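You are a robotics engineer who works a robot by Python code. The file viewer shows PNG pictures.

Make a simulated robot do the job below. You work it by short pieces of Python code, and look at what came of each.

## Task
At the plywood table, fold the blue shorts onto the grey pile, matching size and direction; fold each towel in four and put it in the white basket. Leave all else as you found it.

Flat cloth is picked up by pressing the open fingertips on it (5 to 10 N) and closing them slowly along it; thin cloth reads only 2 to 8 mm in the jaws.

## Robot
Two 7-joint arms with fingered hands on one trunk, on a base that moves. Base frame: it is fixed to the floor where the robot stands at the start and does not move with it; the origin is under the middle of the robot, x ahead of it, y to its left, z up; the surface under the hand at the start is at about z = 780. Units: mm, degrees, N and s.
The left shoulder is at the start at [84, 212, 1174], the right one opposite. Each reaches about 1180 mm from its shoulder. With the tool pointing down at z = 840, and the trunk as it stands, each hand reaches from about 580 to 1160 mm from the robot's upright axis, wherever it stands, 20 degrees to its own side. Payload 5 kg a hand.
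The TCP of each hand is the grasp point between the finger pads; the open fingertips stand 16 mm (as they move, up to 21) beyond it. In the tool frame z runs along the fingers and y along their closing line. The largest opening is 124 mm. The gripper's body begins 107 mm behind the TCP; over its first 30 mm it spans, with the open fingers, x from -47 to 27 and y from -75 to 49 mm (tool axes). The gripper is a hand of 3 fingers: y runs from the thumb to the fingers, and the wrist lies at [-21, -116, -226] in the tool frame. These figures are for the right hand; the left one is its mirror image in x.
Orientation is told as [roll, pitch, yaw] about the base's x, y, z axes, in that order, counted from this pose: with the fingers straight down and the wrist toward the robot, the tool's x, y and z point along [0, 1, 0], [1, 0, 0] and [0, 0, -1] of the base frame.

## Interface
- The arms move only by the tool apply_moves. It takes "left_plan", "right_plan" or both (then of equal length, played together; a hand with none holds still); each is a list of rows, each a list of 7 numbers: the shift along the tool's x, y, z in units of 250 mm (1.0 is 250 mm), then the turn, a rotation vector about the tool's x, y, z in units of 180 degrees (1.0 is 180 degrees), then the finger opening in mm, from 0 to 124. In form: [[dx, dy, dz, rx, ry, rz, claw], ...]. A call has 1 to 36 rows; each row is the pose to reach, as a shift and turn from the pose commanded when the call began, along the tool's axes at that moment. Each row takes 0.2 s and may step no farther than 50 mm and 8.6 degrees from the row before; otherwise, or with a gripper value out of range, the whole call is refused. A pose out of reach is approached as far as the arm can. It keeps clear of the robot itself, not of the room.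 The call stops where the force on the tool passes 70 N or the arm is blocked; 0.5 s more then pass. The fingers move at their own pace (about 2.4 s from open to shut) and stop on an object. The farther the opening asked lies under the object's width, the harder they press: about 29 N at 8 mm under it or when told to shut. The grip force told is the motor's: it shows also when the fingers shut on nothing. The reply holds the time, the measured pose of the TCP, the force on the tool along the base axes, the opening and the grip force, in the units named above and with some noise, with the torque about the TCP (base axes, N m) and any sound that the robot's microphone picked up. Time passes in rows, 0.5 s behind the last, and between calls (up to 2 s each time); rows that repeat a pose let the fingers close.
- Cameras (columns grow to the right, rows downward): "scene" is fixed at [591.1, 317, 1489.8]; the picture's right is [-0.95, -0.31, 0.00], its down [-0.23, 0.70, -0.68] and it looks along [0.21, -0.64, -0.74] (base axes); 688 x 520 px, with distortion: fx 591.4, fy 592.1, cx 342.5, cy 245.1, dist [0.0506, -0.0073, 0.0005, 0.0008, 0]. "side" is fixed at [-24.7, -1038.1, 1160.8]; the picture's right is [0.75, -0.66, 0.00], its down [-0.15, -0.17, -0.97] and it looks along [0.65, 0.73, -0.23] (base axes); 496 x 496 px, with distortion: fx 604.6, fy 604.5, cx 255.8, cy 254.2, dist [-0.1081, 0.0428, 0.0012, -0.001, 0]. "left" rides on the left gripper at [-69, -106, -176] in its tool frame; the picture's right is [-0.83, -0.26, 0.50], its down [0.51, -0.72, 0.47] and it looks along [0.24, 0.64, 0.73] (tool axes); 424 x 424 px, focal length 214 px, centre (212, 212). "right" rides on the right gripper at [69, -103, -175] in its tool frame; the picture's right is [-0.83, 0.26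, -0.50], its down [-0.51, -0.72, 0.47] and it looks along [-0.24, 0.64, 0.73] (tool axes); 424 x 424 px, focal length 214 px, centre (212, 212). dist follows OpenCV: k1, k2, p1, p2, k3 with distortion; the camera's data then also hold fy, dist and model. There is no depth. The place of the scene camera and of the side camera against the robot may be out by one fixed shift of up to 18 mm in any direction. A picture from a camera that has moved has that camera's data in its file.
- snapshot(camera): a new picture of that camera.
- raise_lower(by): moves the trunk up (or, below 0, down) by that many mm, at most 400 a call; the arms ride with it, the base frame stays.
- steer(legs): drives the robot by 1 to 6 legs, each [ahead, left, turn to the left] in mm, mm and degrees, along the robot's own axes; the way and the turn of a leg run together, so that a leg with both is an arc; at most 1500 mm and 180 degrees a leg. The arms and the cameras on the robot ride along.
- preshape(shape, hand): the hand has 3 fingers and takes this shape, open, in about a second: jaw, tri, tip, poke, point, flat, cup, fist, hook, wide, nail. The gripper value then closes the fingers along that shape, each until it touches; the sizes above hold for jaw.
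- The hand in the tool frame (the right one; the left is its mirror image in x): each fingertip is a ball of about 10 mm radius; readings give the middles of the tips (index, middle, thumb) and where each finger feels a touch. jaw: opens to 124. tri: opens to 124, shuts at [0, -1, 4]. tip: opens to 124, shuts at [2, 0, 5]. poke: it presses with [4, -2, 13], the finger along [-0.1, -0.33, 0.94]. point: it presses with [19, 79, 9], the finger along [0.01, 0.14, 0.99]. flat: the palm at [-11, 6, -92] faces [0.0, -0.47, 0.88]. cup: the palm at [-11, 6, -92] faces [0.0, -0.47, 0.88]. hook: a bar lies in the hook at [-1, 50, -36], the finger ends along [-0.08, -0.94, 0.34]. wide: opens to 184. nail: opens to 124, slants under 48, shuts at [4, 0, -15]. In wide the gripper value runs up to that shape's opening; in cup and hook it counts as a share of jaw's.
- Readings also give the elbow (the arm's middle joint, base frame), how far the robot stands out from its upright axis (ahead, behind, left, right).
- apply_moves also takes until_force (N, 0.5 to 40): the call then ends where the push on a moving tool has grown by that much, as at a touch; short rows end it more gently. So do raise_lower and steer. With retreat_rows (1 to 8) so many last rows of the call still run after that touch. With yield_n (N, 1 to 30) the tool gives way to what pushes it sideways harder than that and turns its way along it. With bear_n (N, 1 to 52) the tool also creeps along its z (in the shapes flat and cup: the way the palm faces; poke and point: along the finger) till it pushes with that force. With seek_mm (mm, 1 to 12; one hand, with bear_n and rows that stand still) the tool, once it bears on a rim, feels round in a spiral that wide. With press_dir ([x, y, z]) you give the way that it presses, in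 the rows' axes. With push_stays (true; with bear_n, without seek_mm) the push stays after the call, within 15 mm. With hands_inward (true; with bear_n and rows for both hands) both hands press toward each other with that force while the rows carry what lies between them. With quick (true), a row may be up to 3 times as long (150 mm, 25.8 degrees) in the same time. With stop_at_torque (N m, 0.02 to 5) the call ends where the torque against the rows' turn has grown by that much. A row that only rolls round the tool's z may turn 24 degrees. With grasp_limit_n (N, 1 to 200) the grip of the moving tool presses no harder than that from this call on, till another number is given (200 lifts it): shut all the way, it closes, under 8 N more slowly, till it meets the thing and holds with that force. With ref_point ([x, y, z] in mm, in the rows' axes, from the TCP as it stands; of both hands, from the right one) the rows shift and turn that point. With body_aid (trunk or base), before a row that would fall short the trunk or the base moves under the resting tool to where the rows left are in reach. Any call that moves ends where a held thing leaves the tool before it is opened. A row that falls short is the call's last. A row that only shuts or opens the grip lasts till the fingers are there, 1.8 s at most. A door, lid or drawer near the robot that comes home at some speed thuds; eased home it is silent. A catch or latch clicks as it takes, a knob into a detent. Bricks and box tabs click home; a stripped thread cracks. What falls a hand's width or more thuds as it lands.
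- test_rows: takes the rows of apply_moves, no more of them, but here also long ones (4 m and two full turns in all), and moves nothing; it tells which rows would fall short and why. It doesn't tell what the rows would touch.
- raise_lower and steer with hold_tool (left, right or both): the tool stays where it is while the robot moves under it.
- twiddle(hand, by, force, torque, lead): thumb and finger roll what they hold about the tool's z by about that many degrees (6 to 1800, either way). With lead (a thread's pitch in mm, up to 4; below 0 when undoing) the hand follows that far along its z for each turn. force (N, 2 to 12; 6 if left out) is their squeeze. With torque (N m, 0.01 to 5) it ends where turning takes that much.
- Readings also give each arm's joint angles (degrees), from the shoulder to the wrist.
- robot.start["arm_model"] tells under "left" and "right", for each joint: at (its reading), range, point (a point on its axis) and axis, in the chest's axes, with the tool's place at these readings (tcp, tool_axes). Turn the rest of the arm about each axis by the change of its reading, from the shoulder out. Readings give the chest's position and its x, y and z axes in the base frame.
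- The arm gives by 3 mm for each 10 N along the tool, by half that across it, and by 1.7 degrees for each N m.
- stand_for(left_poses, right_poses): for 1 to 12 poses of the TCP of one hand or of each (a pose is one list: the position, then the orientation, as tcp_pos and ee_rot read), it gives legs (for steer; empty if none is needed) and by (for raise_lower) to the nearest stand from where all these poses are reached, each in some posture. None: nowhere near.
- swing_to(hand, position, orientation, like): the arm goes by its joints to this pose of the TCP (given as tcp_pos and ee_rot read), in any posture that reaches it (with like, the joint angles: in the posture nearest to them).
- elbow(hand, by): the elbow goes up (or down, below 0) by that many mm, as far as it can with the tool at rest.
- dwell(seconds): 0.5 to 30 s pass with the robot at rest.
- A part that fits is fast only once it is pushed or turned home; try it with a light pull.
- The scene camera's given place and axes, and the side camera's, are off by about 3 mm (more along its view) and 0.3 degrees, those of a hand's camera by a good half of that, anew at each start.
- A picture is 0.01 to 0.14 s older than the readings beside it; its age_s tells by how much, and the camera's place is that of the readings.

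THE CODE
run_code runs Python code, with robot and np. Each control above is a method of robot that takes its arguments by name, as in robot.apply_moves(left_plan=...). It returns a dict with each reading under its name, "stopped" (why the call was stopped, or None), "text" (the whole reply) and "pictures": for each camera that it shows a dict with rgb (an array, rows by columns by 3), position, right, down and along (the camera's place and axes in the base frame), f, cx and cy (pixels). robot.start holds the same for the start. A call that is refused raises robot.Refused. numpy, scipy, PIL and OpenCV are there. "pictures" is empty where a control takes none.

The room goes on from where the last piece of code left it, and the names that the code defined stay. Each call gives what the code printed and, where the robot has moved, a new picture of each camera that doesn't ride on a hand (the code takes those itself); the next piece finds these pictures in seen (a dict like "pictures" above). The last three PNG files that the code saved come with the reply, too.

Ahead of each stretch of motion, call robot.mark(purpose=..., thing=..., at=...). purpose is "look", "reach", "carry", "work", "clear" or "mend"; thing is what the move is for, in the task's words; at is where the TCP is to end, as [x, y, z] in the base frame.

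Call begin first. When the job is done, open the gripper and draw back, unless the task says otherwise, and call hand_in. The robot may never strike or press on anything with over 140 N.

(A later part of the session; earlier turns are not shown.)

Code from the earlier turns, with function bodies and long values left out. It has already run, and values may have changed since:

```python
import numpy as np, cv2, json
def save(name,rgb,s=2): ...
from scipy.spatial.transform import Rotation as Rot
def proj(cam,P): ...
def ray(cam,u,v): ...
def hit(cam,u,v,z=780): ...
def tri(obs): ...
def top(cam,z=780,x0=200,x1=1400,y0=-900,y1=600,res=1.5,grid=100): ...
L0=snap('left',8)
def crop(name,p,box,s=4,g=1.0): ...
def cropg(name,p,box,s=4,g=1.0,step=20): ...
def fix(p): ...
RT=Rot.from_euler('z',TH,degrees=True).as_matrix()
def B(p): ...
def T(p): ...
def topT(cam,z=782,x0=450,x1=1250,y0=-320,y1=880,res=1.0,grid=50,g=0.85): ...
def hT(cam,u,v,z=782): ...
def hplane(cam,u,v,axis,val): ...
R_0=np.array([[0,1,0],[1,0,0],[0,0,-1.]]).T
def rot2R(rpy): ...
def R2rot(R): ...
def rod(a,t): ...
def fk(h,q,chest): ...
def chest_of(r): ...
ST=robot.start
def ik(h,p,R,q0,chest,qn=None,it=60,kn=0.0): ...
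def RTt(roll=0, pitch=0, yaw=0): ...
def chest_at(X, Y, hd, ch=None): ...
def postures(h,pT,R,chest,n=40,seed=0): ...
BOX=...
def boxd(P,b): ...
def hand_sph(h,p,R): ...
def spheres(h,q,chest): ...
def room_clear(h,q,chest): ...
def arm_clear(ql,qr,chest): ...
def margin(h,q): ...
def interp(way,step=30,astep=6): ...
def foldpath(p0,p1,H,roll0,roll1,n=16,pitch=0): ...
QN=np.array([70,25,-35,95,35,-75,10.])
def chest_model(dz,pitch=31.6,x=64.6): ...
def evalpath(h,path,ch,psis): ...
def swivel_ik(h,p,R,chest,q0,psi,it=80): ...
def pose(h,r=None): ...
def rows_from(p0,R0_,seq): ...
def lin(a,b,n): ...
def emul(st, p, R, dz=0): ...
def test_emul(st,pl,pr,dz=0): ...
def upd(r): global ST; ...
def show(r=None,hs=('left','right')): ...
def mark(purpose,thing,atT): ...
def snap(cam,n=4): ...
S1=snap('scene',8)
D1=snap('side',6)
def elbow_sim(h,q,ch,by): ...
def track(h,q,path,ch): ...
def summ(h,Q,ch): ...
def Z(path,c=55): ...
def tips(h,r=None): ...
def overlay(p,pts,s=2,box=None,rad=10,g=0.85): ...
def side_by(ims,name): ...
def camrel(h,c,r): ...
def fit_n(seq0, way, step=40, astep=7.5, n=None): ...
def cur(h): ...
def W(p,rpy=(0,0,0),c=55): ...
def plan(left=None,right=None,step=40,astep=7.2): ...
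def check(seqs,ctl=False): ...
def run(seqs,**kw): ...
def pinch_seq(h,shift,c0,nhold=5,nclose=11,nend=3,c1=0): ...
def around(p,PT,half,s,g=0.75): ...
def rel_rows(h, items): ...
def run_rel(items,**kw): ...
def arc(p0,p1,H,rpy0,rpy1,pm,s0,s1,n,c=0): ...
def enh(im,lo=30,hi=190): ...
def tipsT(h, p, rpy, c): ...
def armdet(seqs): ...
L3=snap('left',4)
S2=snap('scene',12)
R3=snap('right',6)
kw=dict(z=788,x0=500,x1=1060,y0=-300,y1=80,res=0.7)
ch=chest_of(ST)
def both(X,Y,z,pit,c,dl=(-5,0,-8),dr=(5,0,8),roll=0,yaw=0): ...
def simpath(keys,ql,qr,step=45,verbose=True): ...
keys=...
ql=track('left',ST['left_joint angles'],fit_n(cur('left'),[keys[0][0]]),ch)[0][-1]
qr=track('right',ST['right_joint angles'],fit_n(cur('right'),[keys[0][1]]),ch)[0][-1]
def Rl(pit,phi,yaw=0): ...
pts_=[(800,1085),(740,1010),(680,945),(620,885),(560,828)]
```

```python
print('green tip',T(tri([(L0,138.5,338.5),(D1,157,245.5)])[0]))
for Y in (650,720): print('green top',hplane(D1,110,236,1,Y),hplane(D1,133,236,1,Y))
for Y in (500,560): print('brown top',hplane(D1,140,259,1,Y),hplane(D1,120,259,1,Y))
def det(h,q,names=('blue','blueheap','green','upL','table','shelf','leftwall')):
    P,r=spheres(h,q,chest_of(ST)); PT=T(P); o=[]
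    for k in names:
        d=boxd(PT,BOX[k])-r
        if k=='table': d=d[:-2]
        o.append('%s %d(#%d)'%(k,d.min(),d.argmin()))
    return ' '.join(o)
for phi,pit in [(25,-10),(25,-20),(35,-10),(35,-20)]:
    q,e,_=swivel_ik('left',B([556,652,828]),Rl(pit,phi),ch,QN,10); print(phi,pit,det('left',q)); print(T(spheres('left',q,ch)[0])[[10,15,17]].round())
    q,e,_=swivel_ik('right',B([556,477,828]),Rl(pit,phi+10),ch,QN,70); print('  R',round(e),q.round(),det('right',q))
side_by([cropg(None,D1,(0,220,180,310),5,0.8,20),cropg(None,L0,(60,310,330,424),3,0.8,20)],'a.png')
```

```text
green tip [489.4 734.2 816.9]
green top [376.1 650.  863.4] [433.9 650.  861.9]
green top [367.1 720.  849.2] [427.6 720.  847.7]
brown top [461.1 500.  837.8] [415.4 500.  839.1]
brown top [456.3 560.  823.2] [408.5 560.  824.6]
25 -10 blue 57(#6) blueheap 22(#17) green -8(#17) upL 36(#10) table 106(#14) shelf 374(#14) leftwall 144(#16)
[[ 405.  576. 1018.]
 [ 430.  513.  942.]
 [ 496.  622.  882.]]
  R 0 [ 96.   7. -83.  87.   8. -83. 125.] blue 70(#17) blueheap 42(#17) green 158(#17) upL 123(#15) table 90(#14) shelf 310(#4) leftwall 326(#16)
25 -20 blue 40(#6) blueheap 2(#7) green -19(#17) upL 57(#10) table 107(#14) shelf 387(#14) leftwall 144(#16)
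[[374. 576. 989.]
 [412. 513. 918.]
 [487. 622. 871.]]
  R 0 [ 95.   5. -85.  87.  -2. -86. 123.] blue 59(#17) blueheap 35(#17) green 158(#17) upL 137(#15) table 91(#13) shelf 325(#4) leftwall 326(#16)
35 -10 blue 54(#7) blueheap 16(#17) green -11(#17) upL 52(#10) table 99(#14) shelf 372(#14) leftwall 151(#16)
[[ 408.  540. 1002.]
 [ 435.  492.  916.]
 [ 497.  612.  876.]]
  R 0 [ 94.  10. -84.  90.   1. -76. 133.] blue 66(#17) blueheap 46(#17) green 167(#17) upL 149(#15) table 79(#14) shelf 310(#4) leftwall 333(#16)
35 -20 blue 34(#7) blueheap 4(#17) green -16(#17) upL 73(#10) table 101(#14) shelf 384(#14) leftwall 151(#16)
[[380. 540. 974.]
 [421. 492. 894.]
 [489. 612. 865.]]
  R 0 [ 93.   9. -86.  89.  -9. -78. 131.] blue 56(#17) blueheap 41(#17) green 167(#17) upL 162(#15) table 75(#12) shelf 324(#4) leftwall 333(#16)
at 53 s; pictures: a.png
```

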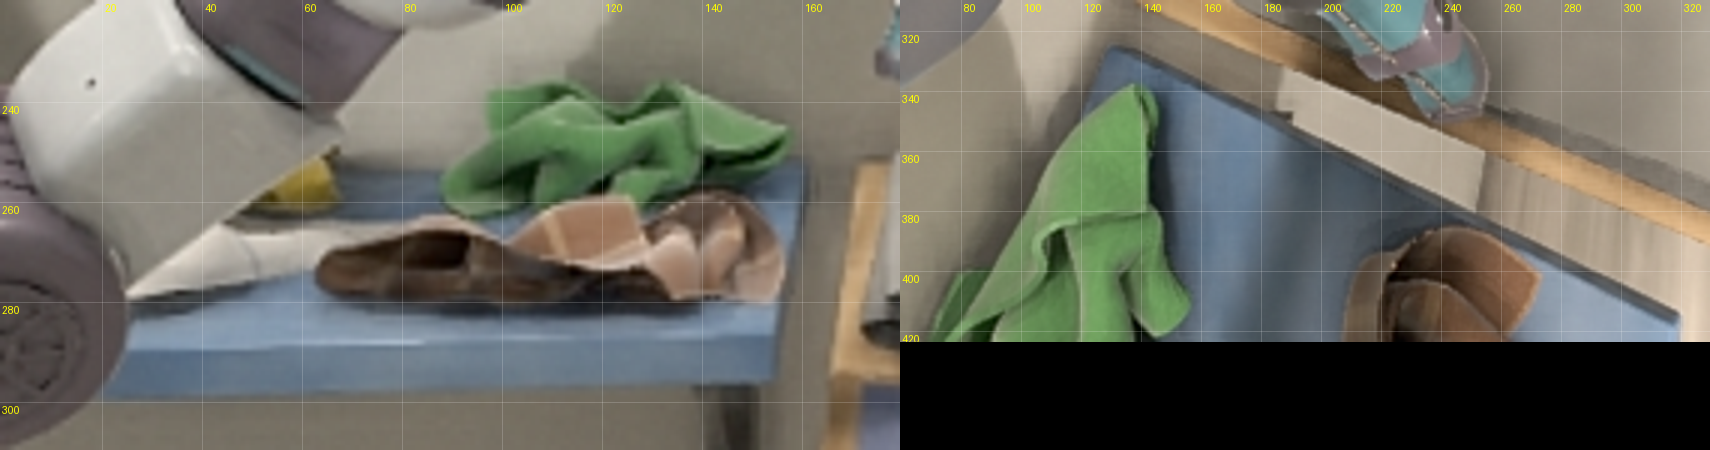

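```python
BOX['green']=([280,670,740],[495,800,852]); BOX['blueheap']=([-700,500,740],[490,800,835])
PL=(-5,-1.2,-8); PR=(5,-1.6,8)
sq=plan(left=[W([770,14,828],(-38,-7,-1),55),W([745,-18,838],(-14,-3,-6),70),W([735,-25,812],PL,72)],right=[W([743,-245,850],(5,0,4),72),W([738,-200,835],(5,-1,8),72),W([738,-196,812],PR,72)],step=25,astep=6)
check(sq,True); armdet(sq)
mark('reach','blue shorts',[738,-196,800])
r=run(sq); tq0={h:T(r[h+'_wrist_torque']) for h in ('left','right')}; print({h:v*100 for h,v in tq0.items()})
r=run_rel({h:[([0,0,0],[0,0,0],72)]*7 for h in ('left','right')},bear_n=9)
print(T(tips('left')),T(tips('right')))
R3=snap('right',3); L3=snap('left',3)
side_by([overlay(L3,[],2,(60,100,424,424)),overlay(R3,[],2,(0,100,364,424))],'a.png')
```

```text
left 9 err 0 margin 29 ('table', 71) at 0 end q [ 86.   6. -64.  92.  39. -73.  30.] el [264. 264. 909.]
right 9 err 0 margin 14 ('table', 92) at 8 end q [ 34.  73. -14. 129.  35. -74.  74.] el [ 483. -674. 1030.]
arms 36
every row is in reach
[(242, 15, 15), (223, 15, 15), (194, 15, 15), (161, 15, 15), (128, 15, 15), (96, 15, 15), (68, 15, 15), (52, 15, 15), (36, 15, 15)]
t 55.5 stopped None base [-114.1, -163.0, -0.1] chest [-47.9, -162.2, 1185.0]
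  left T [735.6 -25.6 807.1] rpy [-4.6 -1.6 -7.6] F [-0.1 -1.6 -0.7] w 71.8 g 0.0 el [263. 262. 905.] q [ 86.   6. -64.  92.  38. -73.  30.] ('table', 87)
  right T [ 739.4 -195.8  811.5] rpy [ 4.8 -1.7  7.7] F [-0.6 -0.   0.2] w 72.5 g 0.1 el [ 486. -673. 1034.] q [ 35.  74. -15. 129.  35. -74.  75.] ('table', 91)
  extra {"left joints allow a turn about the tool's z of": [150.0, -150.0], "right joints allow a turn about the tool's z of": [100.0, -240.0]}
{'left': array([22.4, -7.5, 14. ]), 'right': array([  0.2, -10.8,  -4. ])}
t 57.5 stopped None base [-114.1, -163.0, -0.1] chest [-49.0, -161.1, 1185.2]
  left T [735.1 -25.9 797.3] rpy [-4.6 -1.4 -7.8] F [ 1.6 -0.1  7.6] w 72.2 g 0.1 el [261. 260. 901.] q [ 85.   5. -65.  92.  37. -72.  30.] ('table', 77)
  right T [ 739.4 -194.3  801.3] rpy [ 4.8 -2.   7.7] F [ 1.3 -0.1  7.6] w 72.2 g 0.1 el [ 484. -671. 1025.] q [ 34.  73. -16. 128.  33. -74.  75.] ('table', 82)
  extra {'left_mean force': [0.36, -0.74, 5.1], 'right_mean force': [0.51, -0.34, 4.03], "left joints allow a turn about the tool's z of": [150.0, -80.0], "right joints allow a turn about the tool's z of": [100.0, -240.0]}
   tq [28.2 17.3  5. ] tips [[-8.3, 45.3, 4.5], [15.4, 46.0, 5.4], [0.2, -47.3, 2.9]]
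   tq [-11.5  -8.   -3. ] tips [[8.3, 45.5, 4.8], [-15.2, 45.8, 4.7], [-0.1, -47.6, 4.2]]
[[778.9 -40.7 794.6]
 [782.9 -17.4 791.8]
 [688.3 -19.6 793.2]] [[ 783.4 -179.6  798.8]
 [ 786.9 -202.8  796.9]
 [ 692.4 -200.5  795.4]]
at 57 s; pictures: scene, side, a.png
```

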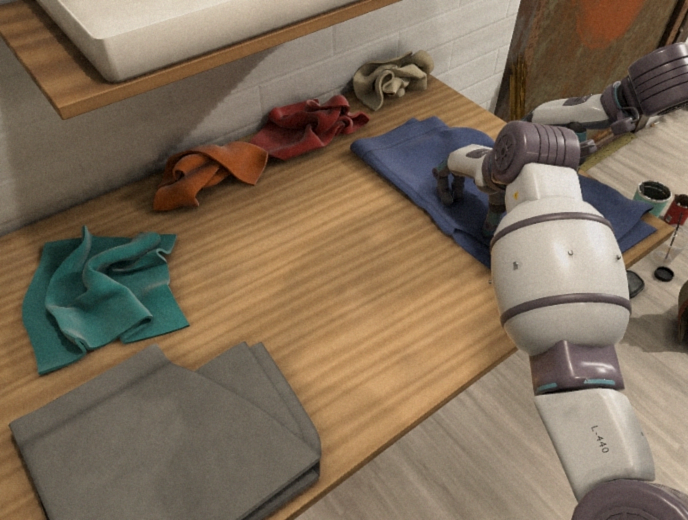

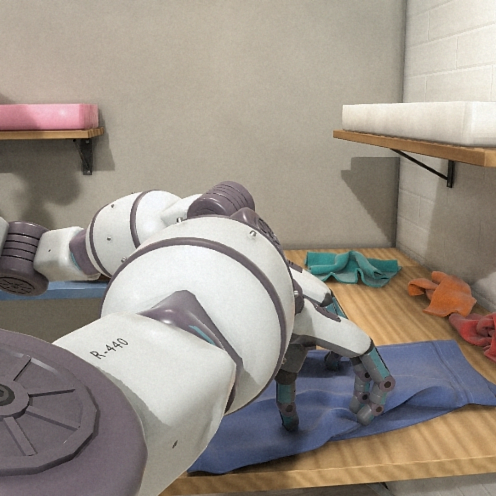

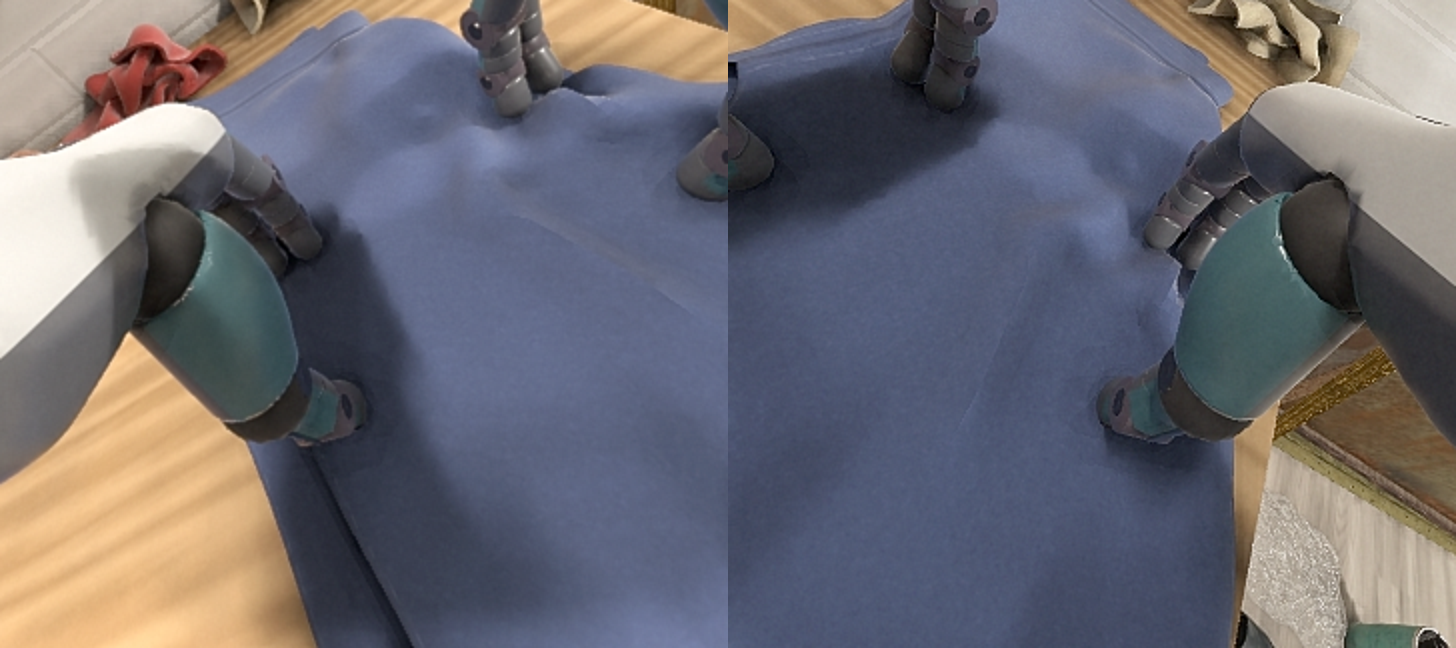

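```python
mark('work','blue shorts',[738,-196,800])
def close_it(c0,n,dp0=0,dp1=0,shift=(0,0,0),pre=2,post=3,axis=(0,1,0)):
    ax=np.array(axis,float)
    it=[([0,0,0],ax*dp0,c0)]*pre+[(np.array(shift)*f,ax*(dp0+(dp1-dp0)*f),c0*(1-f)) for f in np.linspace(0,1,n+1)[1:]]
    return it+[it[-1]]*post
r=run_rel({'left':close_it(72,15,0.3,-0.3),'right':close_it(72,15,0,-0.5)},bear_n=9)
R3=snap('right',3); L3=snap('left',3); D2=snap('side',4)
side_by([overlay(L3,[],2,(60,50,424,424)),overlay(R3,[],2,(0,50,364,424))],'a.png'); around(D2,[738,-200,800],75,6).save('b.png')
```

```text
t 64.5 stopped None base [-114.1, -163.0, -0.1] chest [-49.3, -161.2, 1185.2]
  left T [735.7 -27.8 795.6] rpy [-4.8 -2.2 -7.9] F [ 2.9 -1.7  9.6] w 12.6 g 29.2 el [258. 259. 898.] q [ 84.   6. -64.  92.  37. -71.  30.] ('table', 76)
  right T [ 739.5 -193.6  800.3] rpy [ 4.9 -2.5  7.8] F [0.8 0.4 9.5] w 8.9 g 28.7 el [ 483. -671. 1024.] q [ 34.  73. -16. 128.  32. -73.  75.] ('table', 80)
  extra {'left_mean force': [1.0, -2.56, 9.54], 'right_mean force': [0.63, -0.13, 10.28], "left joints allow a turn about the tool's z of": [150.0, -80.0], "right joints allow a turn about the tool's z of": [100.0, -240.0]}
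   tq [ 21.6 -23.9   9. ] tips [[-9.0, 14.8, 4.5], [15.8, 13.5, 3.0], [-2.2, -8.7, 1.6]]
   tq [ -6.1 -14.   -4. ] tips [[9.9, 12.8, 3.7], [-14.4, 12.3, 3.1], [3.5, -7.5, 0.5]]
at 65 s; pictures: scene, side, a.png, b.png
```

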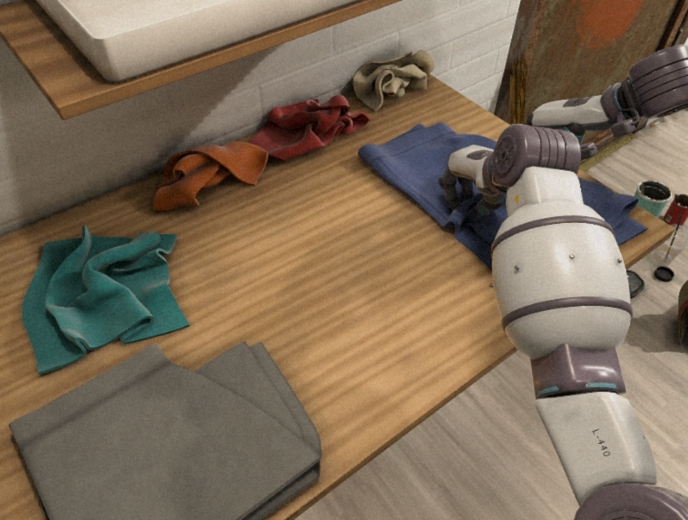

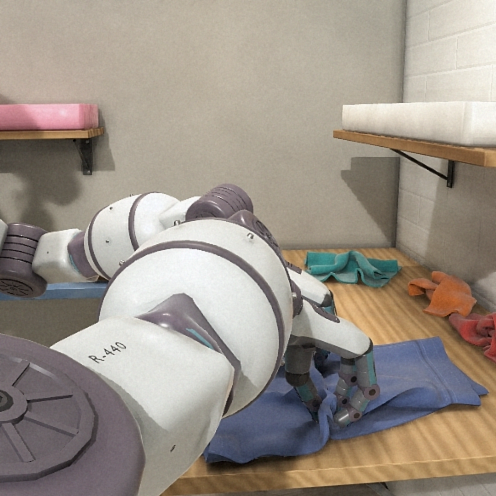

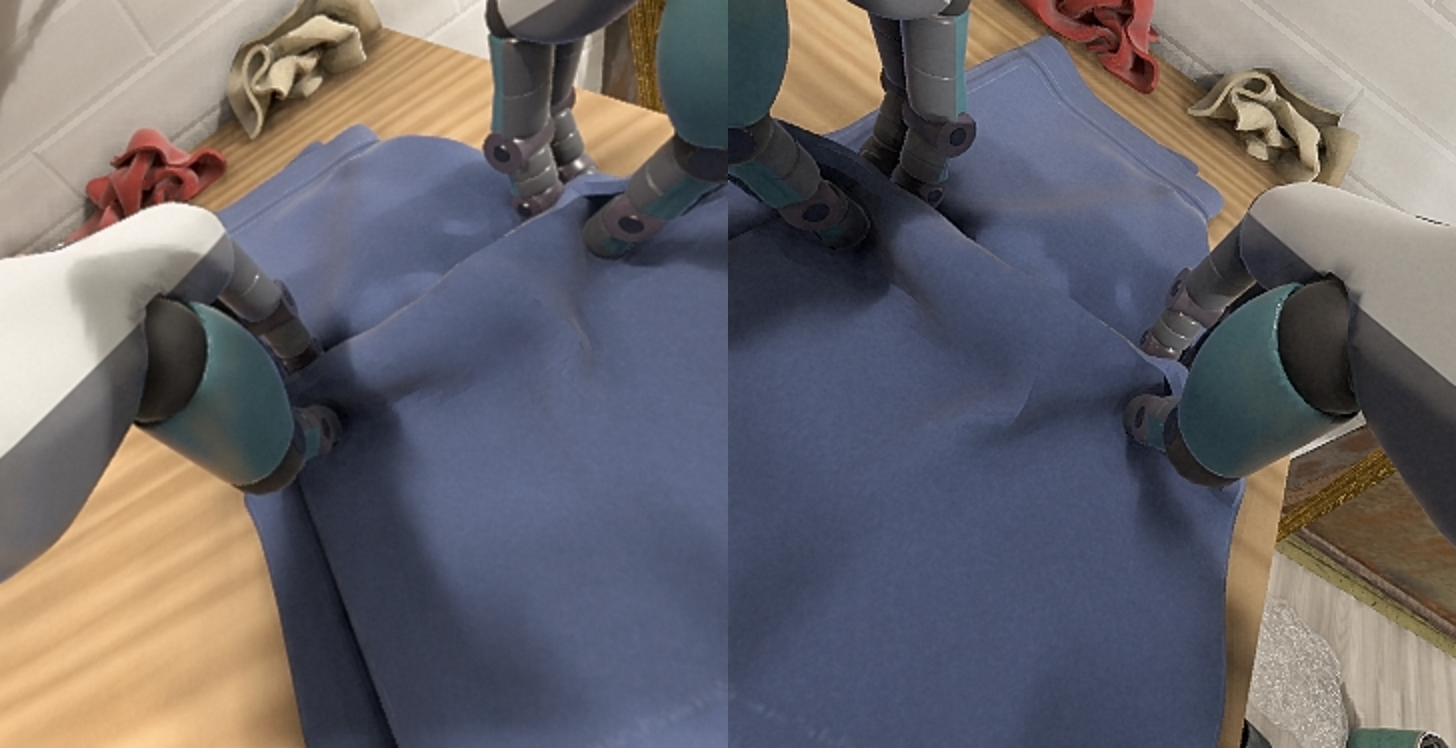

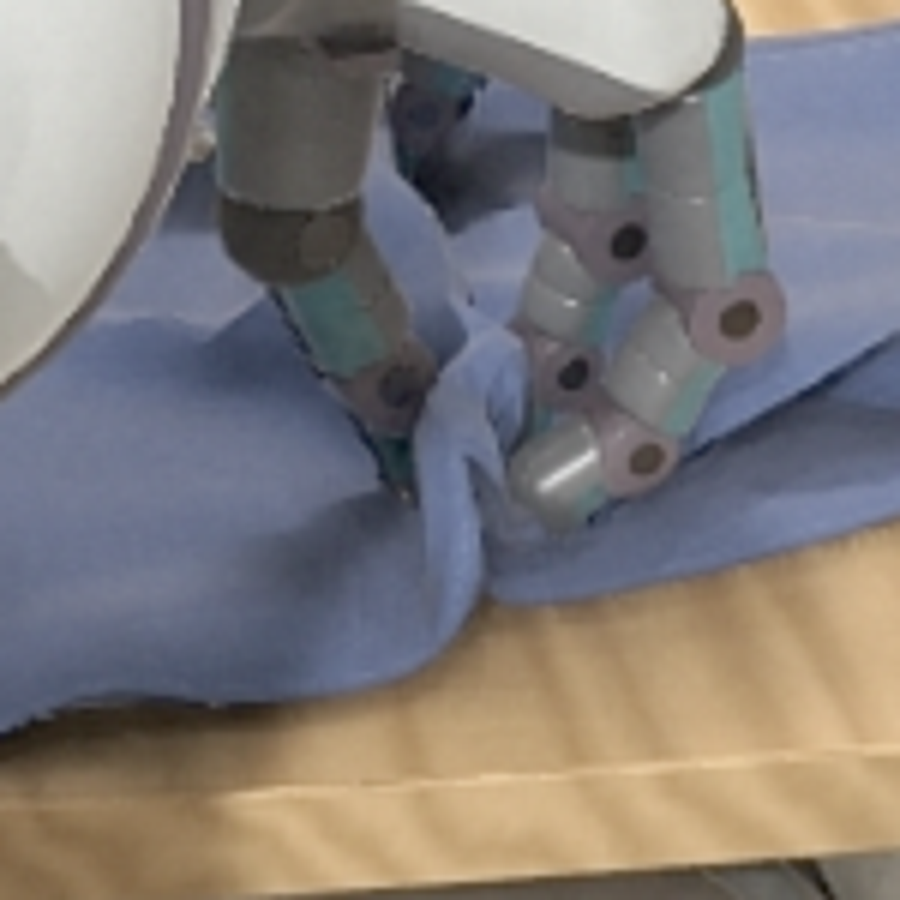

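```python
ch=chest_of(ST)
def b2(X,Y,z,pit,phi,c=0,yl=0,yr=0,dphi=0,sep=170,dz=3):
    return ((B([X,Y,z]),Rl(pit,phi-dphi,yl),c),(B([X+3,Y-sep,z+dz]),Rl(pit,phi+dphi,yr),c))
K=[(cur('left'),cur('right')),b2(737,-25,900,-6,0,0,-8,8,5),b2(745,0,1000,-14,8,0,-6,6,5),b2(765,90,1080,-25,20,0,-3,3,3),b2(780,350,1088,-35,35),b2(790,650,1088,-38,42),b2(740,650,1000,-36,42),b2(680,650,940,-32,38),b2(620,650,882,-24,32),b2(556,650,828,-16,22),b2(540,630,880,-16,25,30),b2(620,480,950,-20,25,50)]
QL,QR=simpath(K,ST['left_joint angles'],ST['right_joint angles'])
sq=plan(left=[k[0] for k in K[1:4]],right=[k[1] for k in K[1:4]],step=25); check(sq,True)
```

```text
L 0 margin 28 ('upL', -43) at 18 end q [102.  50. -72. 103.  34. -50.  26.] el [   5.  488. 1073.]
 R 0 margin 8 ('table', 2) at 31 end q [  75.    9.  -47.  110.  -14. -100.   79.] el [ 501. -167.  847.]
 arms 7 keys [0, 2, 4, 6, 11, 17, 19, 21, 23, 25, 27, 31]
    [736. -28. 796.] [257. 259. 898.] ('table', 76) [ 482. -671. 1024.] ('table', 81) [ 34.  73. -16. 128.  32. -73.  75.]
    [737. -25. 900.] [276. 274. 935.] ('shelf', 159) [ 494. -682. 1082.] ('shelf', 164) [ 37.  79. -10. 133.  40. -77.  76.]
    [ 745.    0. 1000.] [292. 291. 982.] ('shelf', 118) [ 497. -684. 1108.] ('shelf', 115) [ 40.  81.  -3. 136.  41. -76.  81.]
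    [ 765.   90. 1080.] [ 283.  329. 1027.] ('shelf', 99) [ 552. -592. 1015.] ('shelf', 93) [ 64.  65. -18. 135.  29. -83.  79.]
    [ 780.  350. 1088.] [ 192.  407. 1029.] ('upL', 62) [ 598. -339.  926.] ('shelf', 88) [ 80.  34. -39. 118.  -1. -79.  80.]
    [ 790.  650. 1088.] [ 160.  438. 1069.] ('upL', -39) [555. -92. 970.] ('shelf', 79) [ 93.   6. -49.  77. -17. -61.  89.]
    [ 740.  650. 1000.] [ 106.  447. 1019.] ('upL', -15) [ 527. -105.  916.] ('table', 68) [ 86.   5. -51.  81. -23. -63.  94.]
    [680. 650. 940.] [  43.  463. 1012.] ('upL', 6) [496. -97. 885.] ('table', 40) [ 82.   2. -53.  83. -25. -70.  94.]
    [620. 650. 882.] [  -6.  479. 1036.] ('upL', 7) [460. -79. 865.] ('table', 36) [ 79.  -2. -54.  84. -23. -79.  93.]
    [556. 650. 828.] [ -43.  491. 1070.] ('upL', -22) [420. -46. 860.] ('blueheap', 39) [ 77.  -8. -54.  80. -20. -90.  90.]
    [540. 630. 880.] [ -68.  494. 1085.] ('upL', -37) [428. -56. 858.] ('table', 52) [ 77.  -6. -53.  89. -19. -94.  88.]
    [620. 480. 950.] [   5.  488. 1073.] ('upL', -24) [ 501. -167.  847.] ('table', 2) [  75.    9.  -47.  110.  -14. -100.   79.]
left 17 err 0 margin 29 ('table', 93) at 0 end q [101.  10. -60. 104.  22. -81.  34.] el [ 283.  328. 1026.]
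right 17 err 0 margin 8 ('shelf', 93) at 16 end q [ 64.  64. -16. 135.  29. -83.  78.] el [ 552. -588. 1007.]
arms 26
every row is in reach
at 65 s; pictures: scene, side
```

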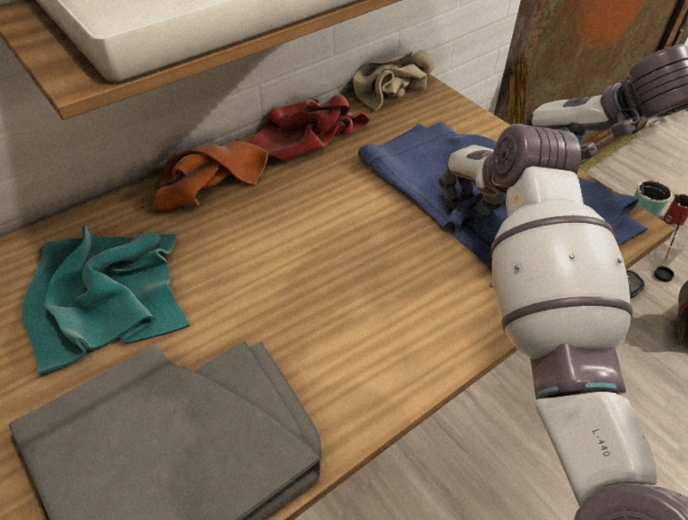

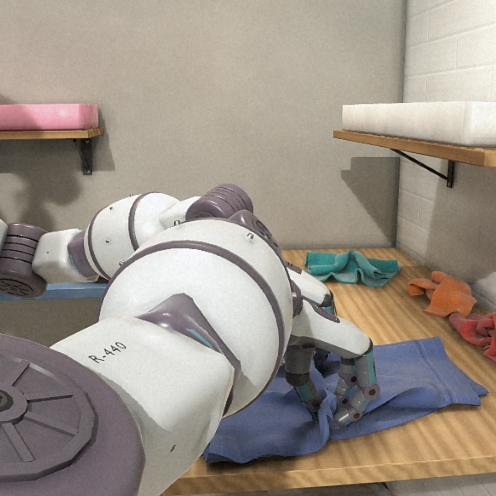

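```python
mark('carry','blue shorts',[556,650,828])
sq=plan(left=[k[0] for k in K[1:4]],right=[k[1] for k in K[1:4]],step=22)
r=run(sq)
R3=snap('right',3); L3=snap('left',3); D2=snap('side',4); S2=snap('scene',4)
side_by([overlay(L3,[],2),overlay(R3,[],2)],'a.png')
```

```text
t 69.2 stopped None base [-114.1, -163.0, -0.1] chest [-47.6, -161.7, 1185.8]
  left T [ 766.3   91.2 1072.9] rpy [ 17.  -24.6  -3. ] F [ 0.6 -1.  -2.5] w 11.5 g 29.7 el [ 283.  329. 1022.] q [101.  10. -60. 104.  21. -80.  34.] ('shelf', 96)
  right T [ 770.3  -80.  1077.6] rpy [ 23.2 -24.7   2.8] F [-0.3  0.8 -0.9] w 4.1 g 28.6 el [ 550. -588. 1002.] q [ 62.  63. -16. 135.  28. -83.  78.] ('shelf', 90)
  extra {"left joints allow a turn about the tool's z of": [210.0, -50.0], "right joints allow a turn about the tool's z of": [80.0, -250.0]}
at 70 s; pictures: scene, side, a.png
```

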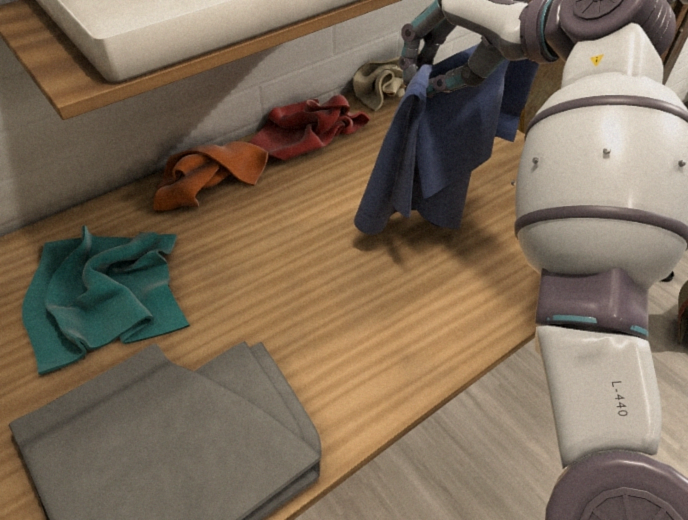

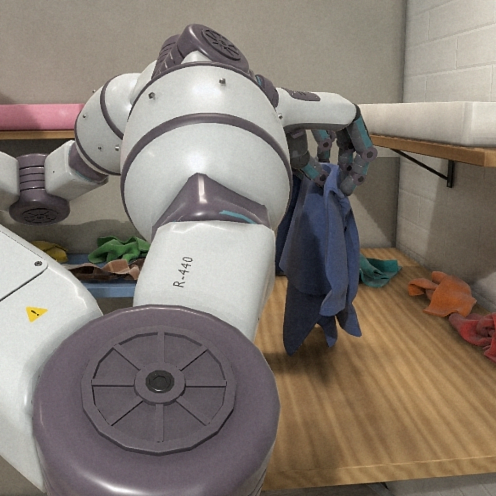

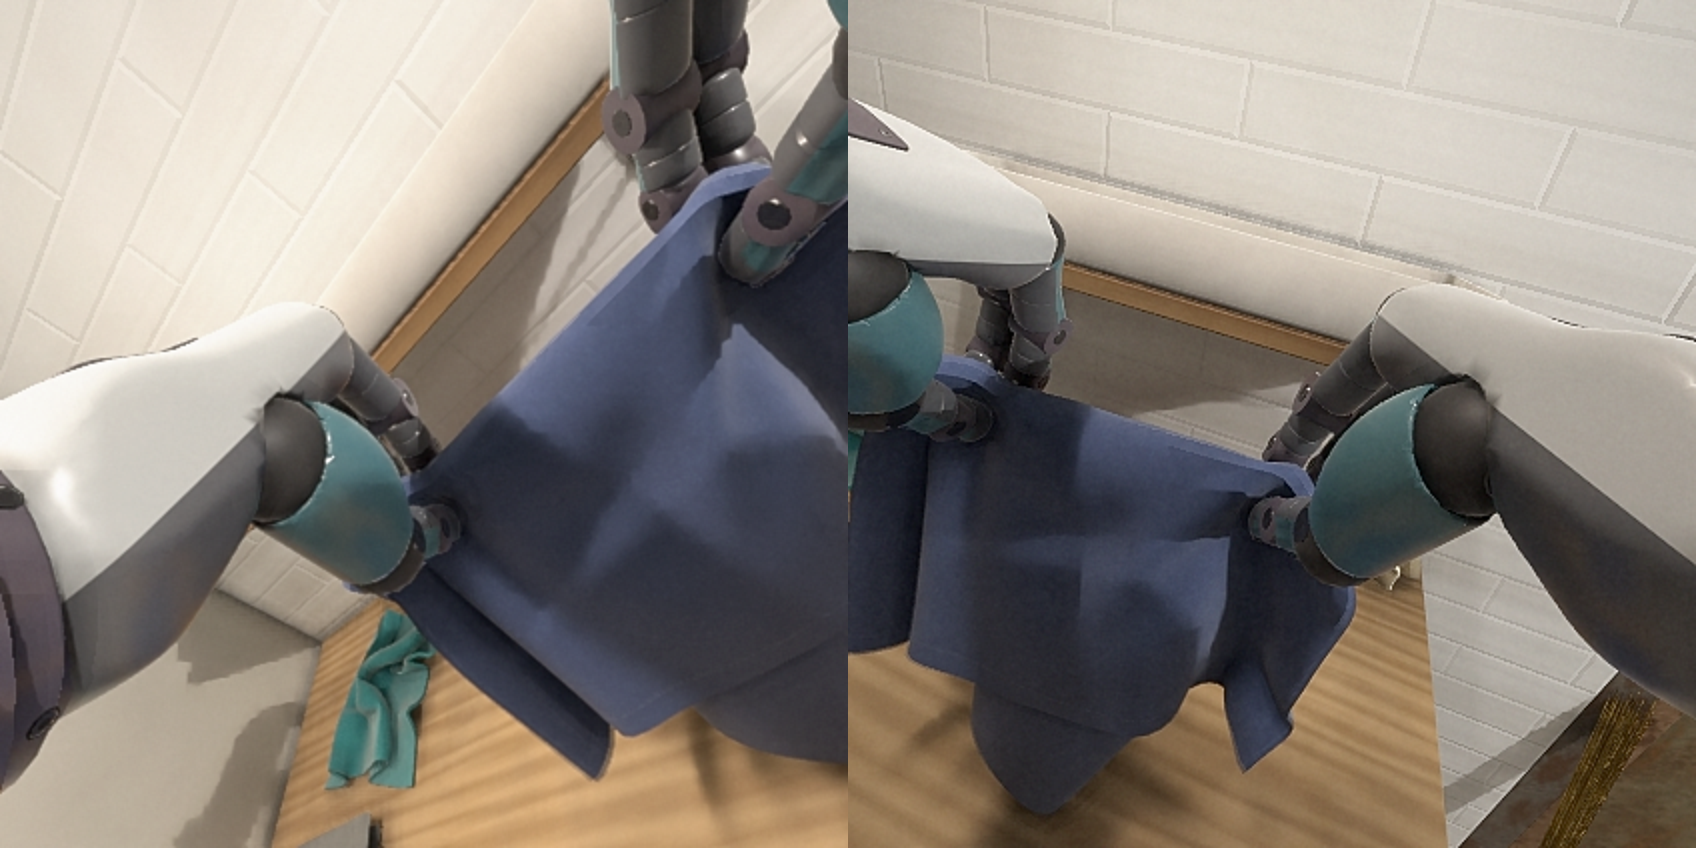

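```python
S2=snap('scene',12); D2=snap('side',10); R3=snap('right',6)
side_by([enh(cropg(None,S2,(335,40,555,270),4,0.7,20),30,200),enh(cropg(None,D2,(255,150,385,380),4,0.7,20),30,200)],'a.png')
enh(cropg(None,R3,(0,160,280,424),4,0.7,20),30,200).save('b.png')
```

```text
at 71 s; pictures: a.png, b.png
```

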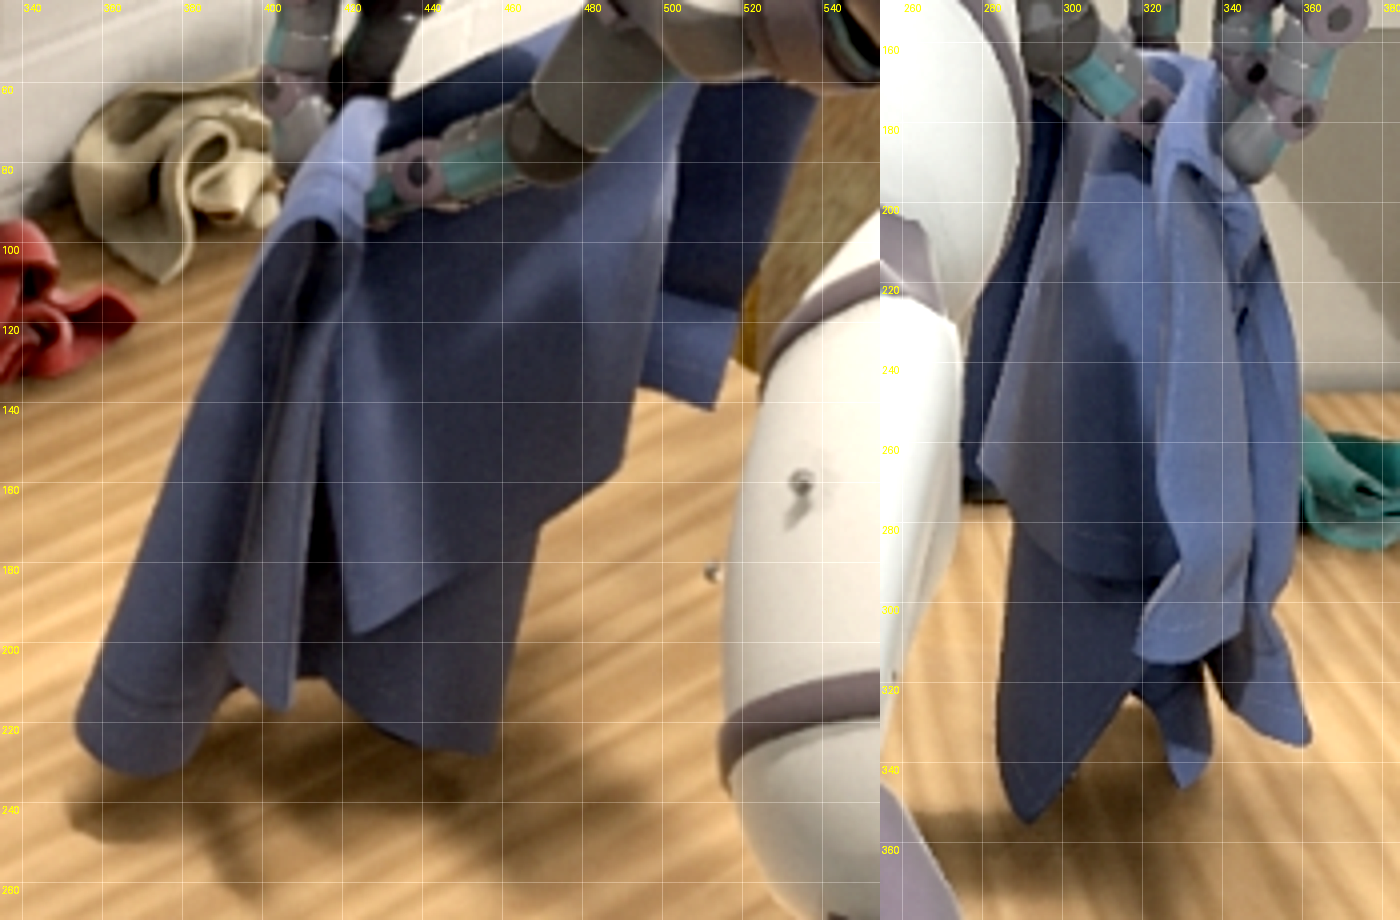

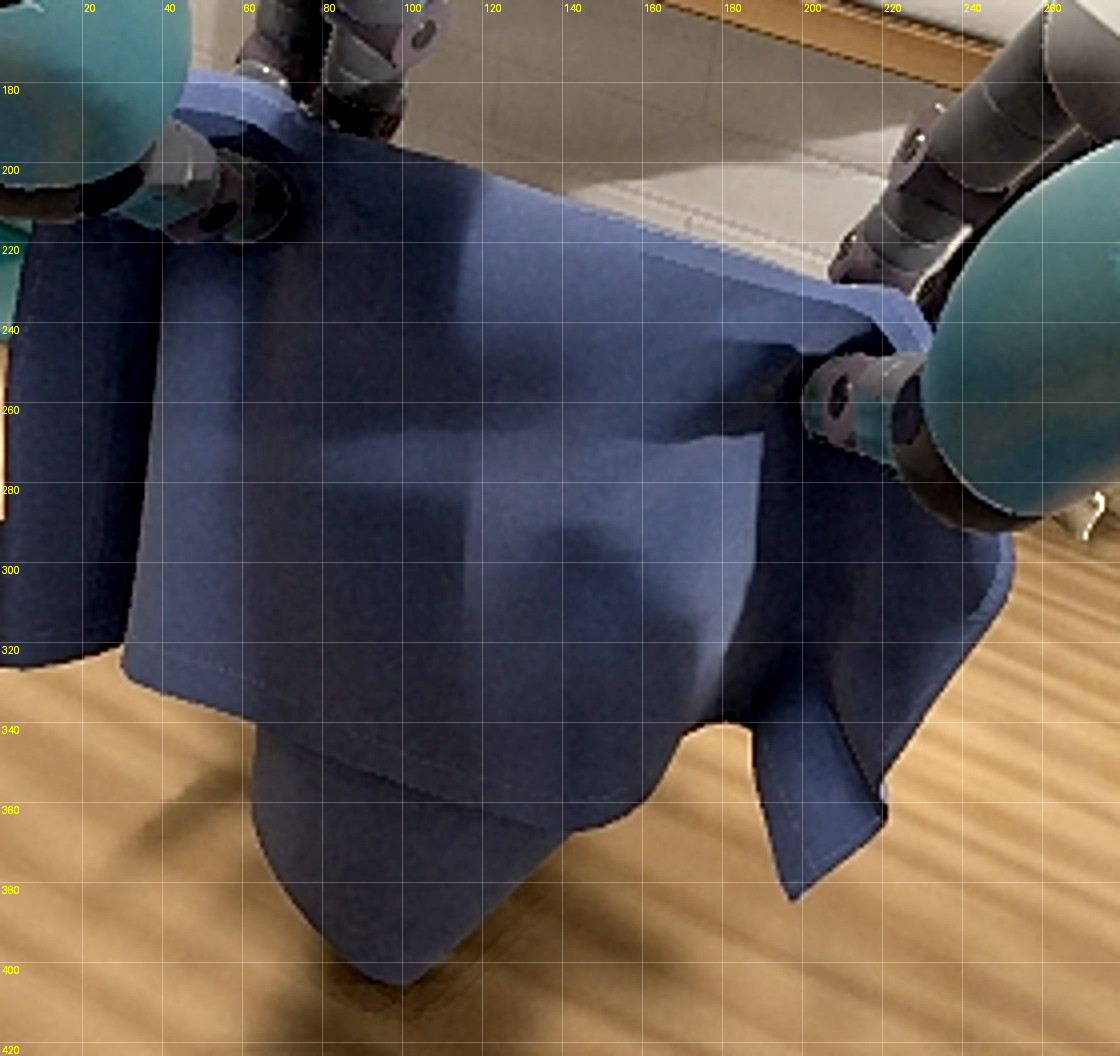

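```python
ch=chest_of(ST)
K=[b2(815,120,1075,-22,12,0,-4,4,4),b2(805,135,1040,-20,10,0,-5,5,4),b2(710,150,950,-15,6,0,-6,6,5),b2(570,160,835,-10,0,0,-8,8,5)]
sq=plan(left=[k[0] for k in K],right=[k[1] for k in K],step=22); check(sq)
mark('mend','blue shorts',[570,160,835])
r=run(sq)
R3=snap('right',3); S2=snap('scene',6)
side_by([overlay(R3,[],2),topT(S2,z=790,x0=480,x1=950,y0=-120,y1=330,res=0.6)],'a.png')
```

```text
left 23 err 0 margin 26 ('shelf', 47) at 3 end q [ 76.  36. -54. 118.  46. -64.  24.] el [ 44. 406. 903.]
right 23 err 0 margin 2 ('shelf', 42) at 3 end q [  61.   45.  -47.  142.    7. -110.   82.] el [ 532. -470.  873.]
arms 26
t 75.8 stopped None base [-114.1, -163.0, -0.1] chest [-47.6, -162.0, 1185.6]
  left T [571.1 159.4 834.9] rpy [ -5.1 -10.1  -8.2] F [ 0.8 -1.3 -1.4] w 11.5 g 29.0 el [ 43. 406. 903.] q [ 76.  36. -54. 118.  47. -64.  24.] ('blueheap', 48)
  right T [571.7 -11.2 839.2] rpy [ 4.8 -9.7  8.1] F [-0.2  0.6  0.1] w 4.1 g 28.8 el [ 534. -470.  875.] q [  61.   45.  -48.  142.    8. -110.   82.] ('table', 96)
  extra {"left joints allow a turn about the tool's z of": [200.0, -70.0], "right joints allow a turn about the tool's z of": [0.0, -290.0]}
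at 76 s; pictures: scene, side, a.png
```

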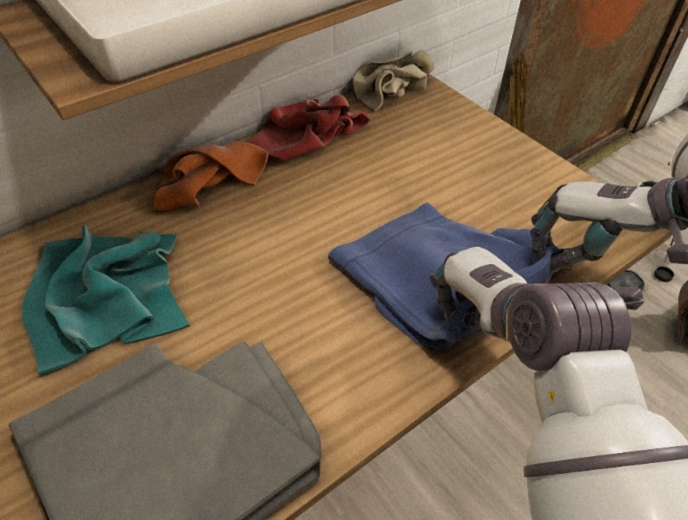

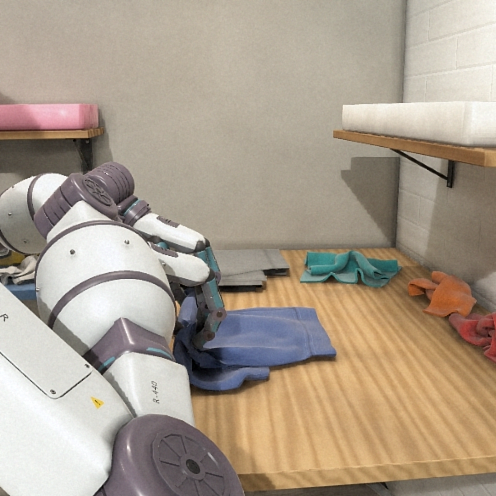

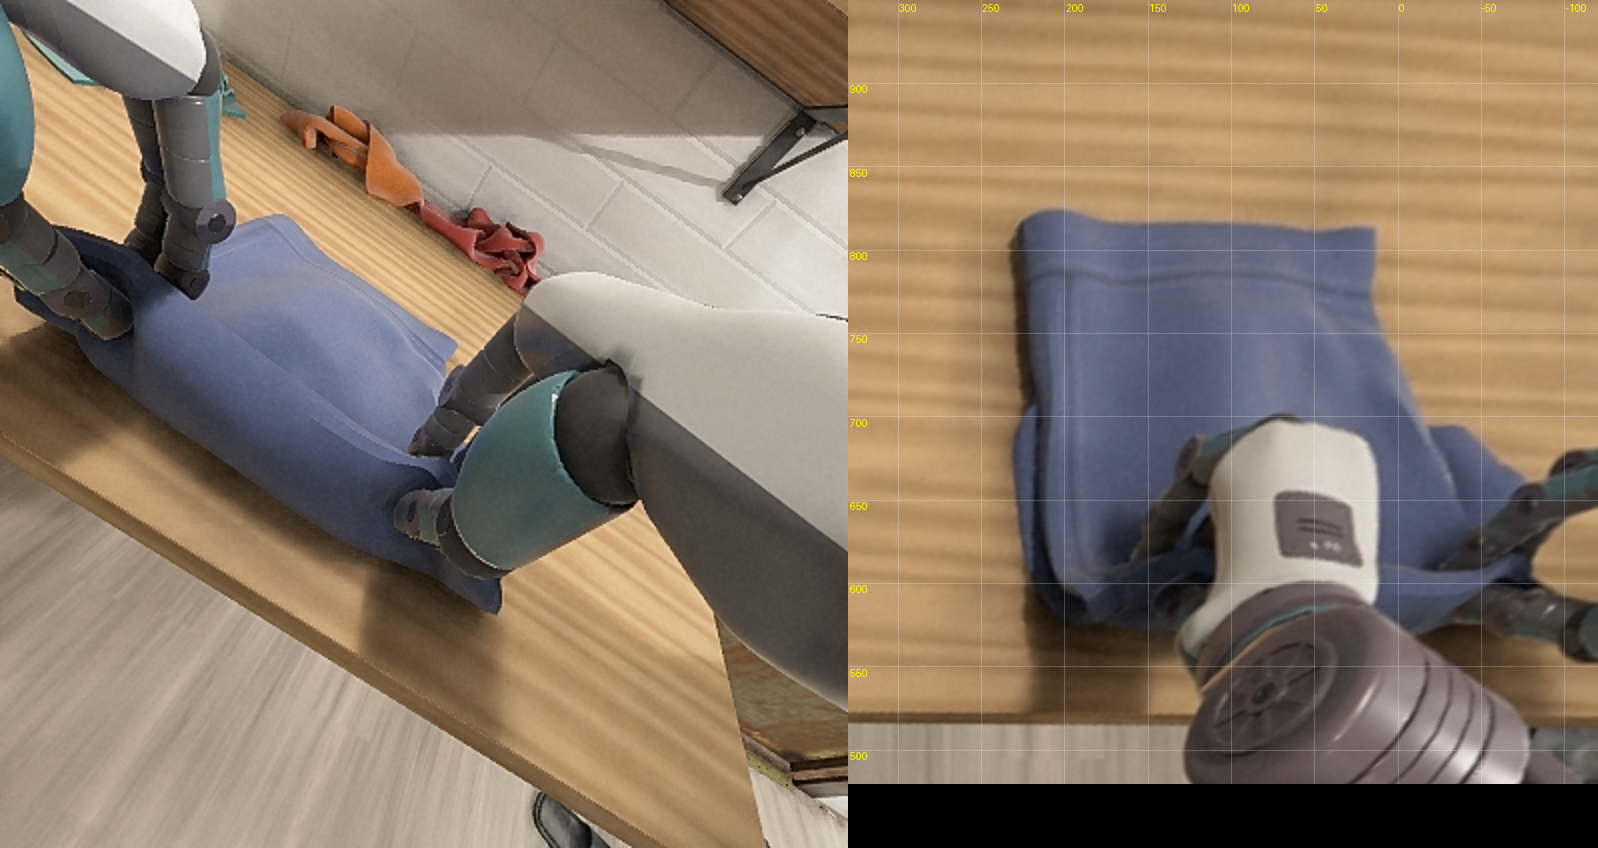

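```python
p,R=pose('right')
s=lin(cur('right'),(p,R,30),3)
s+=fit_n(s[-1],[W([590,-25,880],(5,-6,12),40),W([720,70,880],(3,-2,50),45),W([790,205,850],(0,0,85),45),W([792,214,822],(0,0,88),45)],step=35)
sq={'right':s}; check(sq); armdet(sq)
mark('mend','blue shorts',[792,214,798])
r=run(sq)
R3=snap('right',4); S2=snap('scene',6); L3=snap('left',4)
side_by([overlay(R3,tips('right'),2),topT(R3,z=790,x0=640,x1=900,y0=0,y1=300,res=0.4)],'a.png'); print(T(tips('right')))
```

```text
right 18 err 0 margin 2 ('shelf', 46) at 16 end q [ 88.  31. -48.  78.  69. -69. -21.] el [ 617. -292.  960.]
arms 43
[(43, 15, 15), (43, 15, 15), (43, 15, 15), (59, 15, 15), (79, 15, 15), (82, 15, 15), (88, 15, 15), (98, 15, 15), (98, 16, 16), (101, 16, 16), (108, 16, 16), (105, 16, 17), (102, 16, 17), (104, 16, 17), (106, 14, 15), (108, 14, 15), (109, 14, 15), (100, 14, 15)]
t 81.1 stopped None base [-114.1, -163.0, -0.1] chest [-47.7, -162.0, 1185.3]
  right T [792.3 213.6 822.5] rpy [ 0.  -0.2 87.8] F [ 0.1 -0.2  0.8] w 45.1 g 0.1 el [ 615. -291.  956.] q [ 88.  30. -47.  78.  69. -70. -21.] ('shelf', 50)
  extra {"right joints allow a turn about the tool's z of": [210.0, -90.0]}
[[784.6 246.1 816.7]
 [809.9 244.2 817.8]
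 [791.2 179.8 819.3]]
at 81 s; pictures: scene, side, a.png
```

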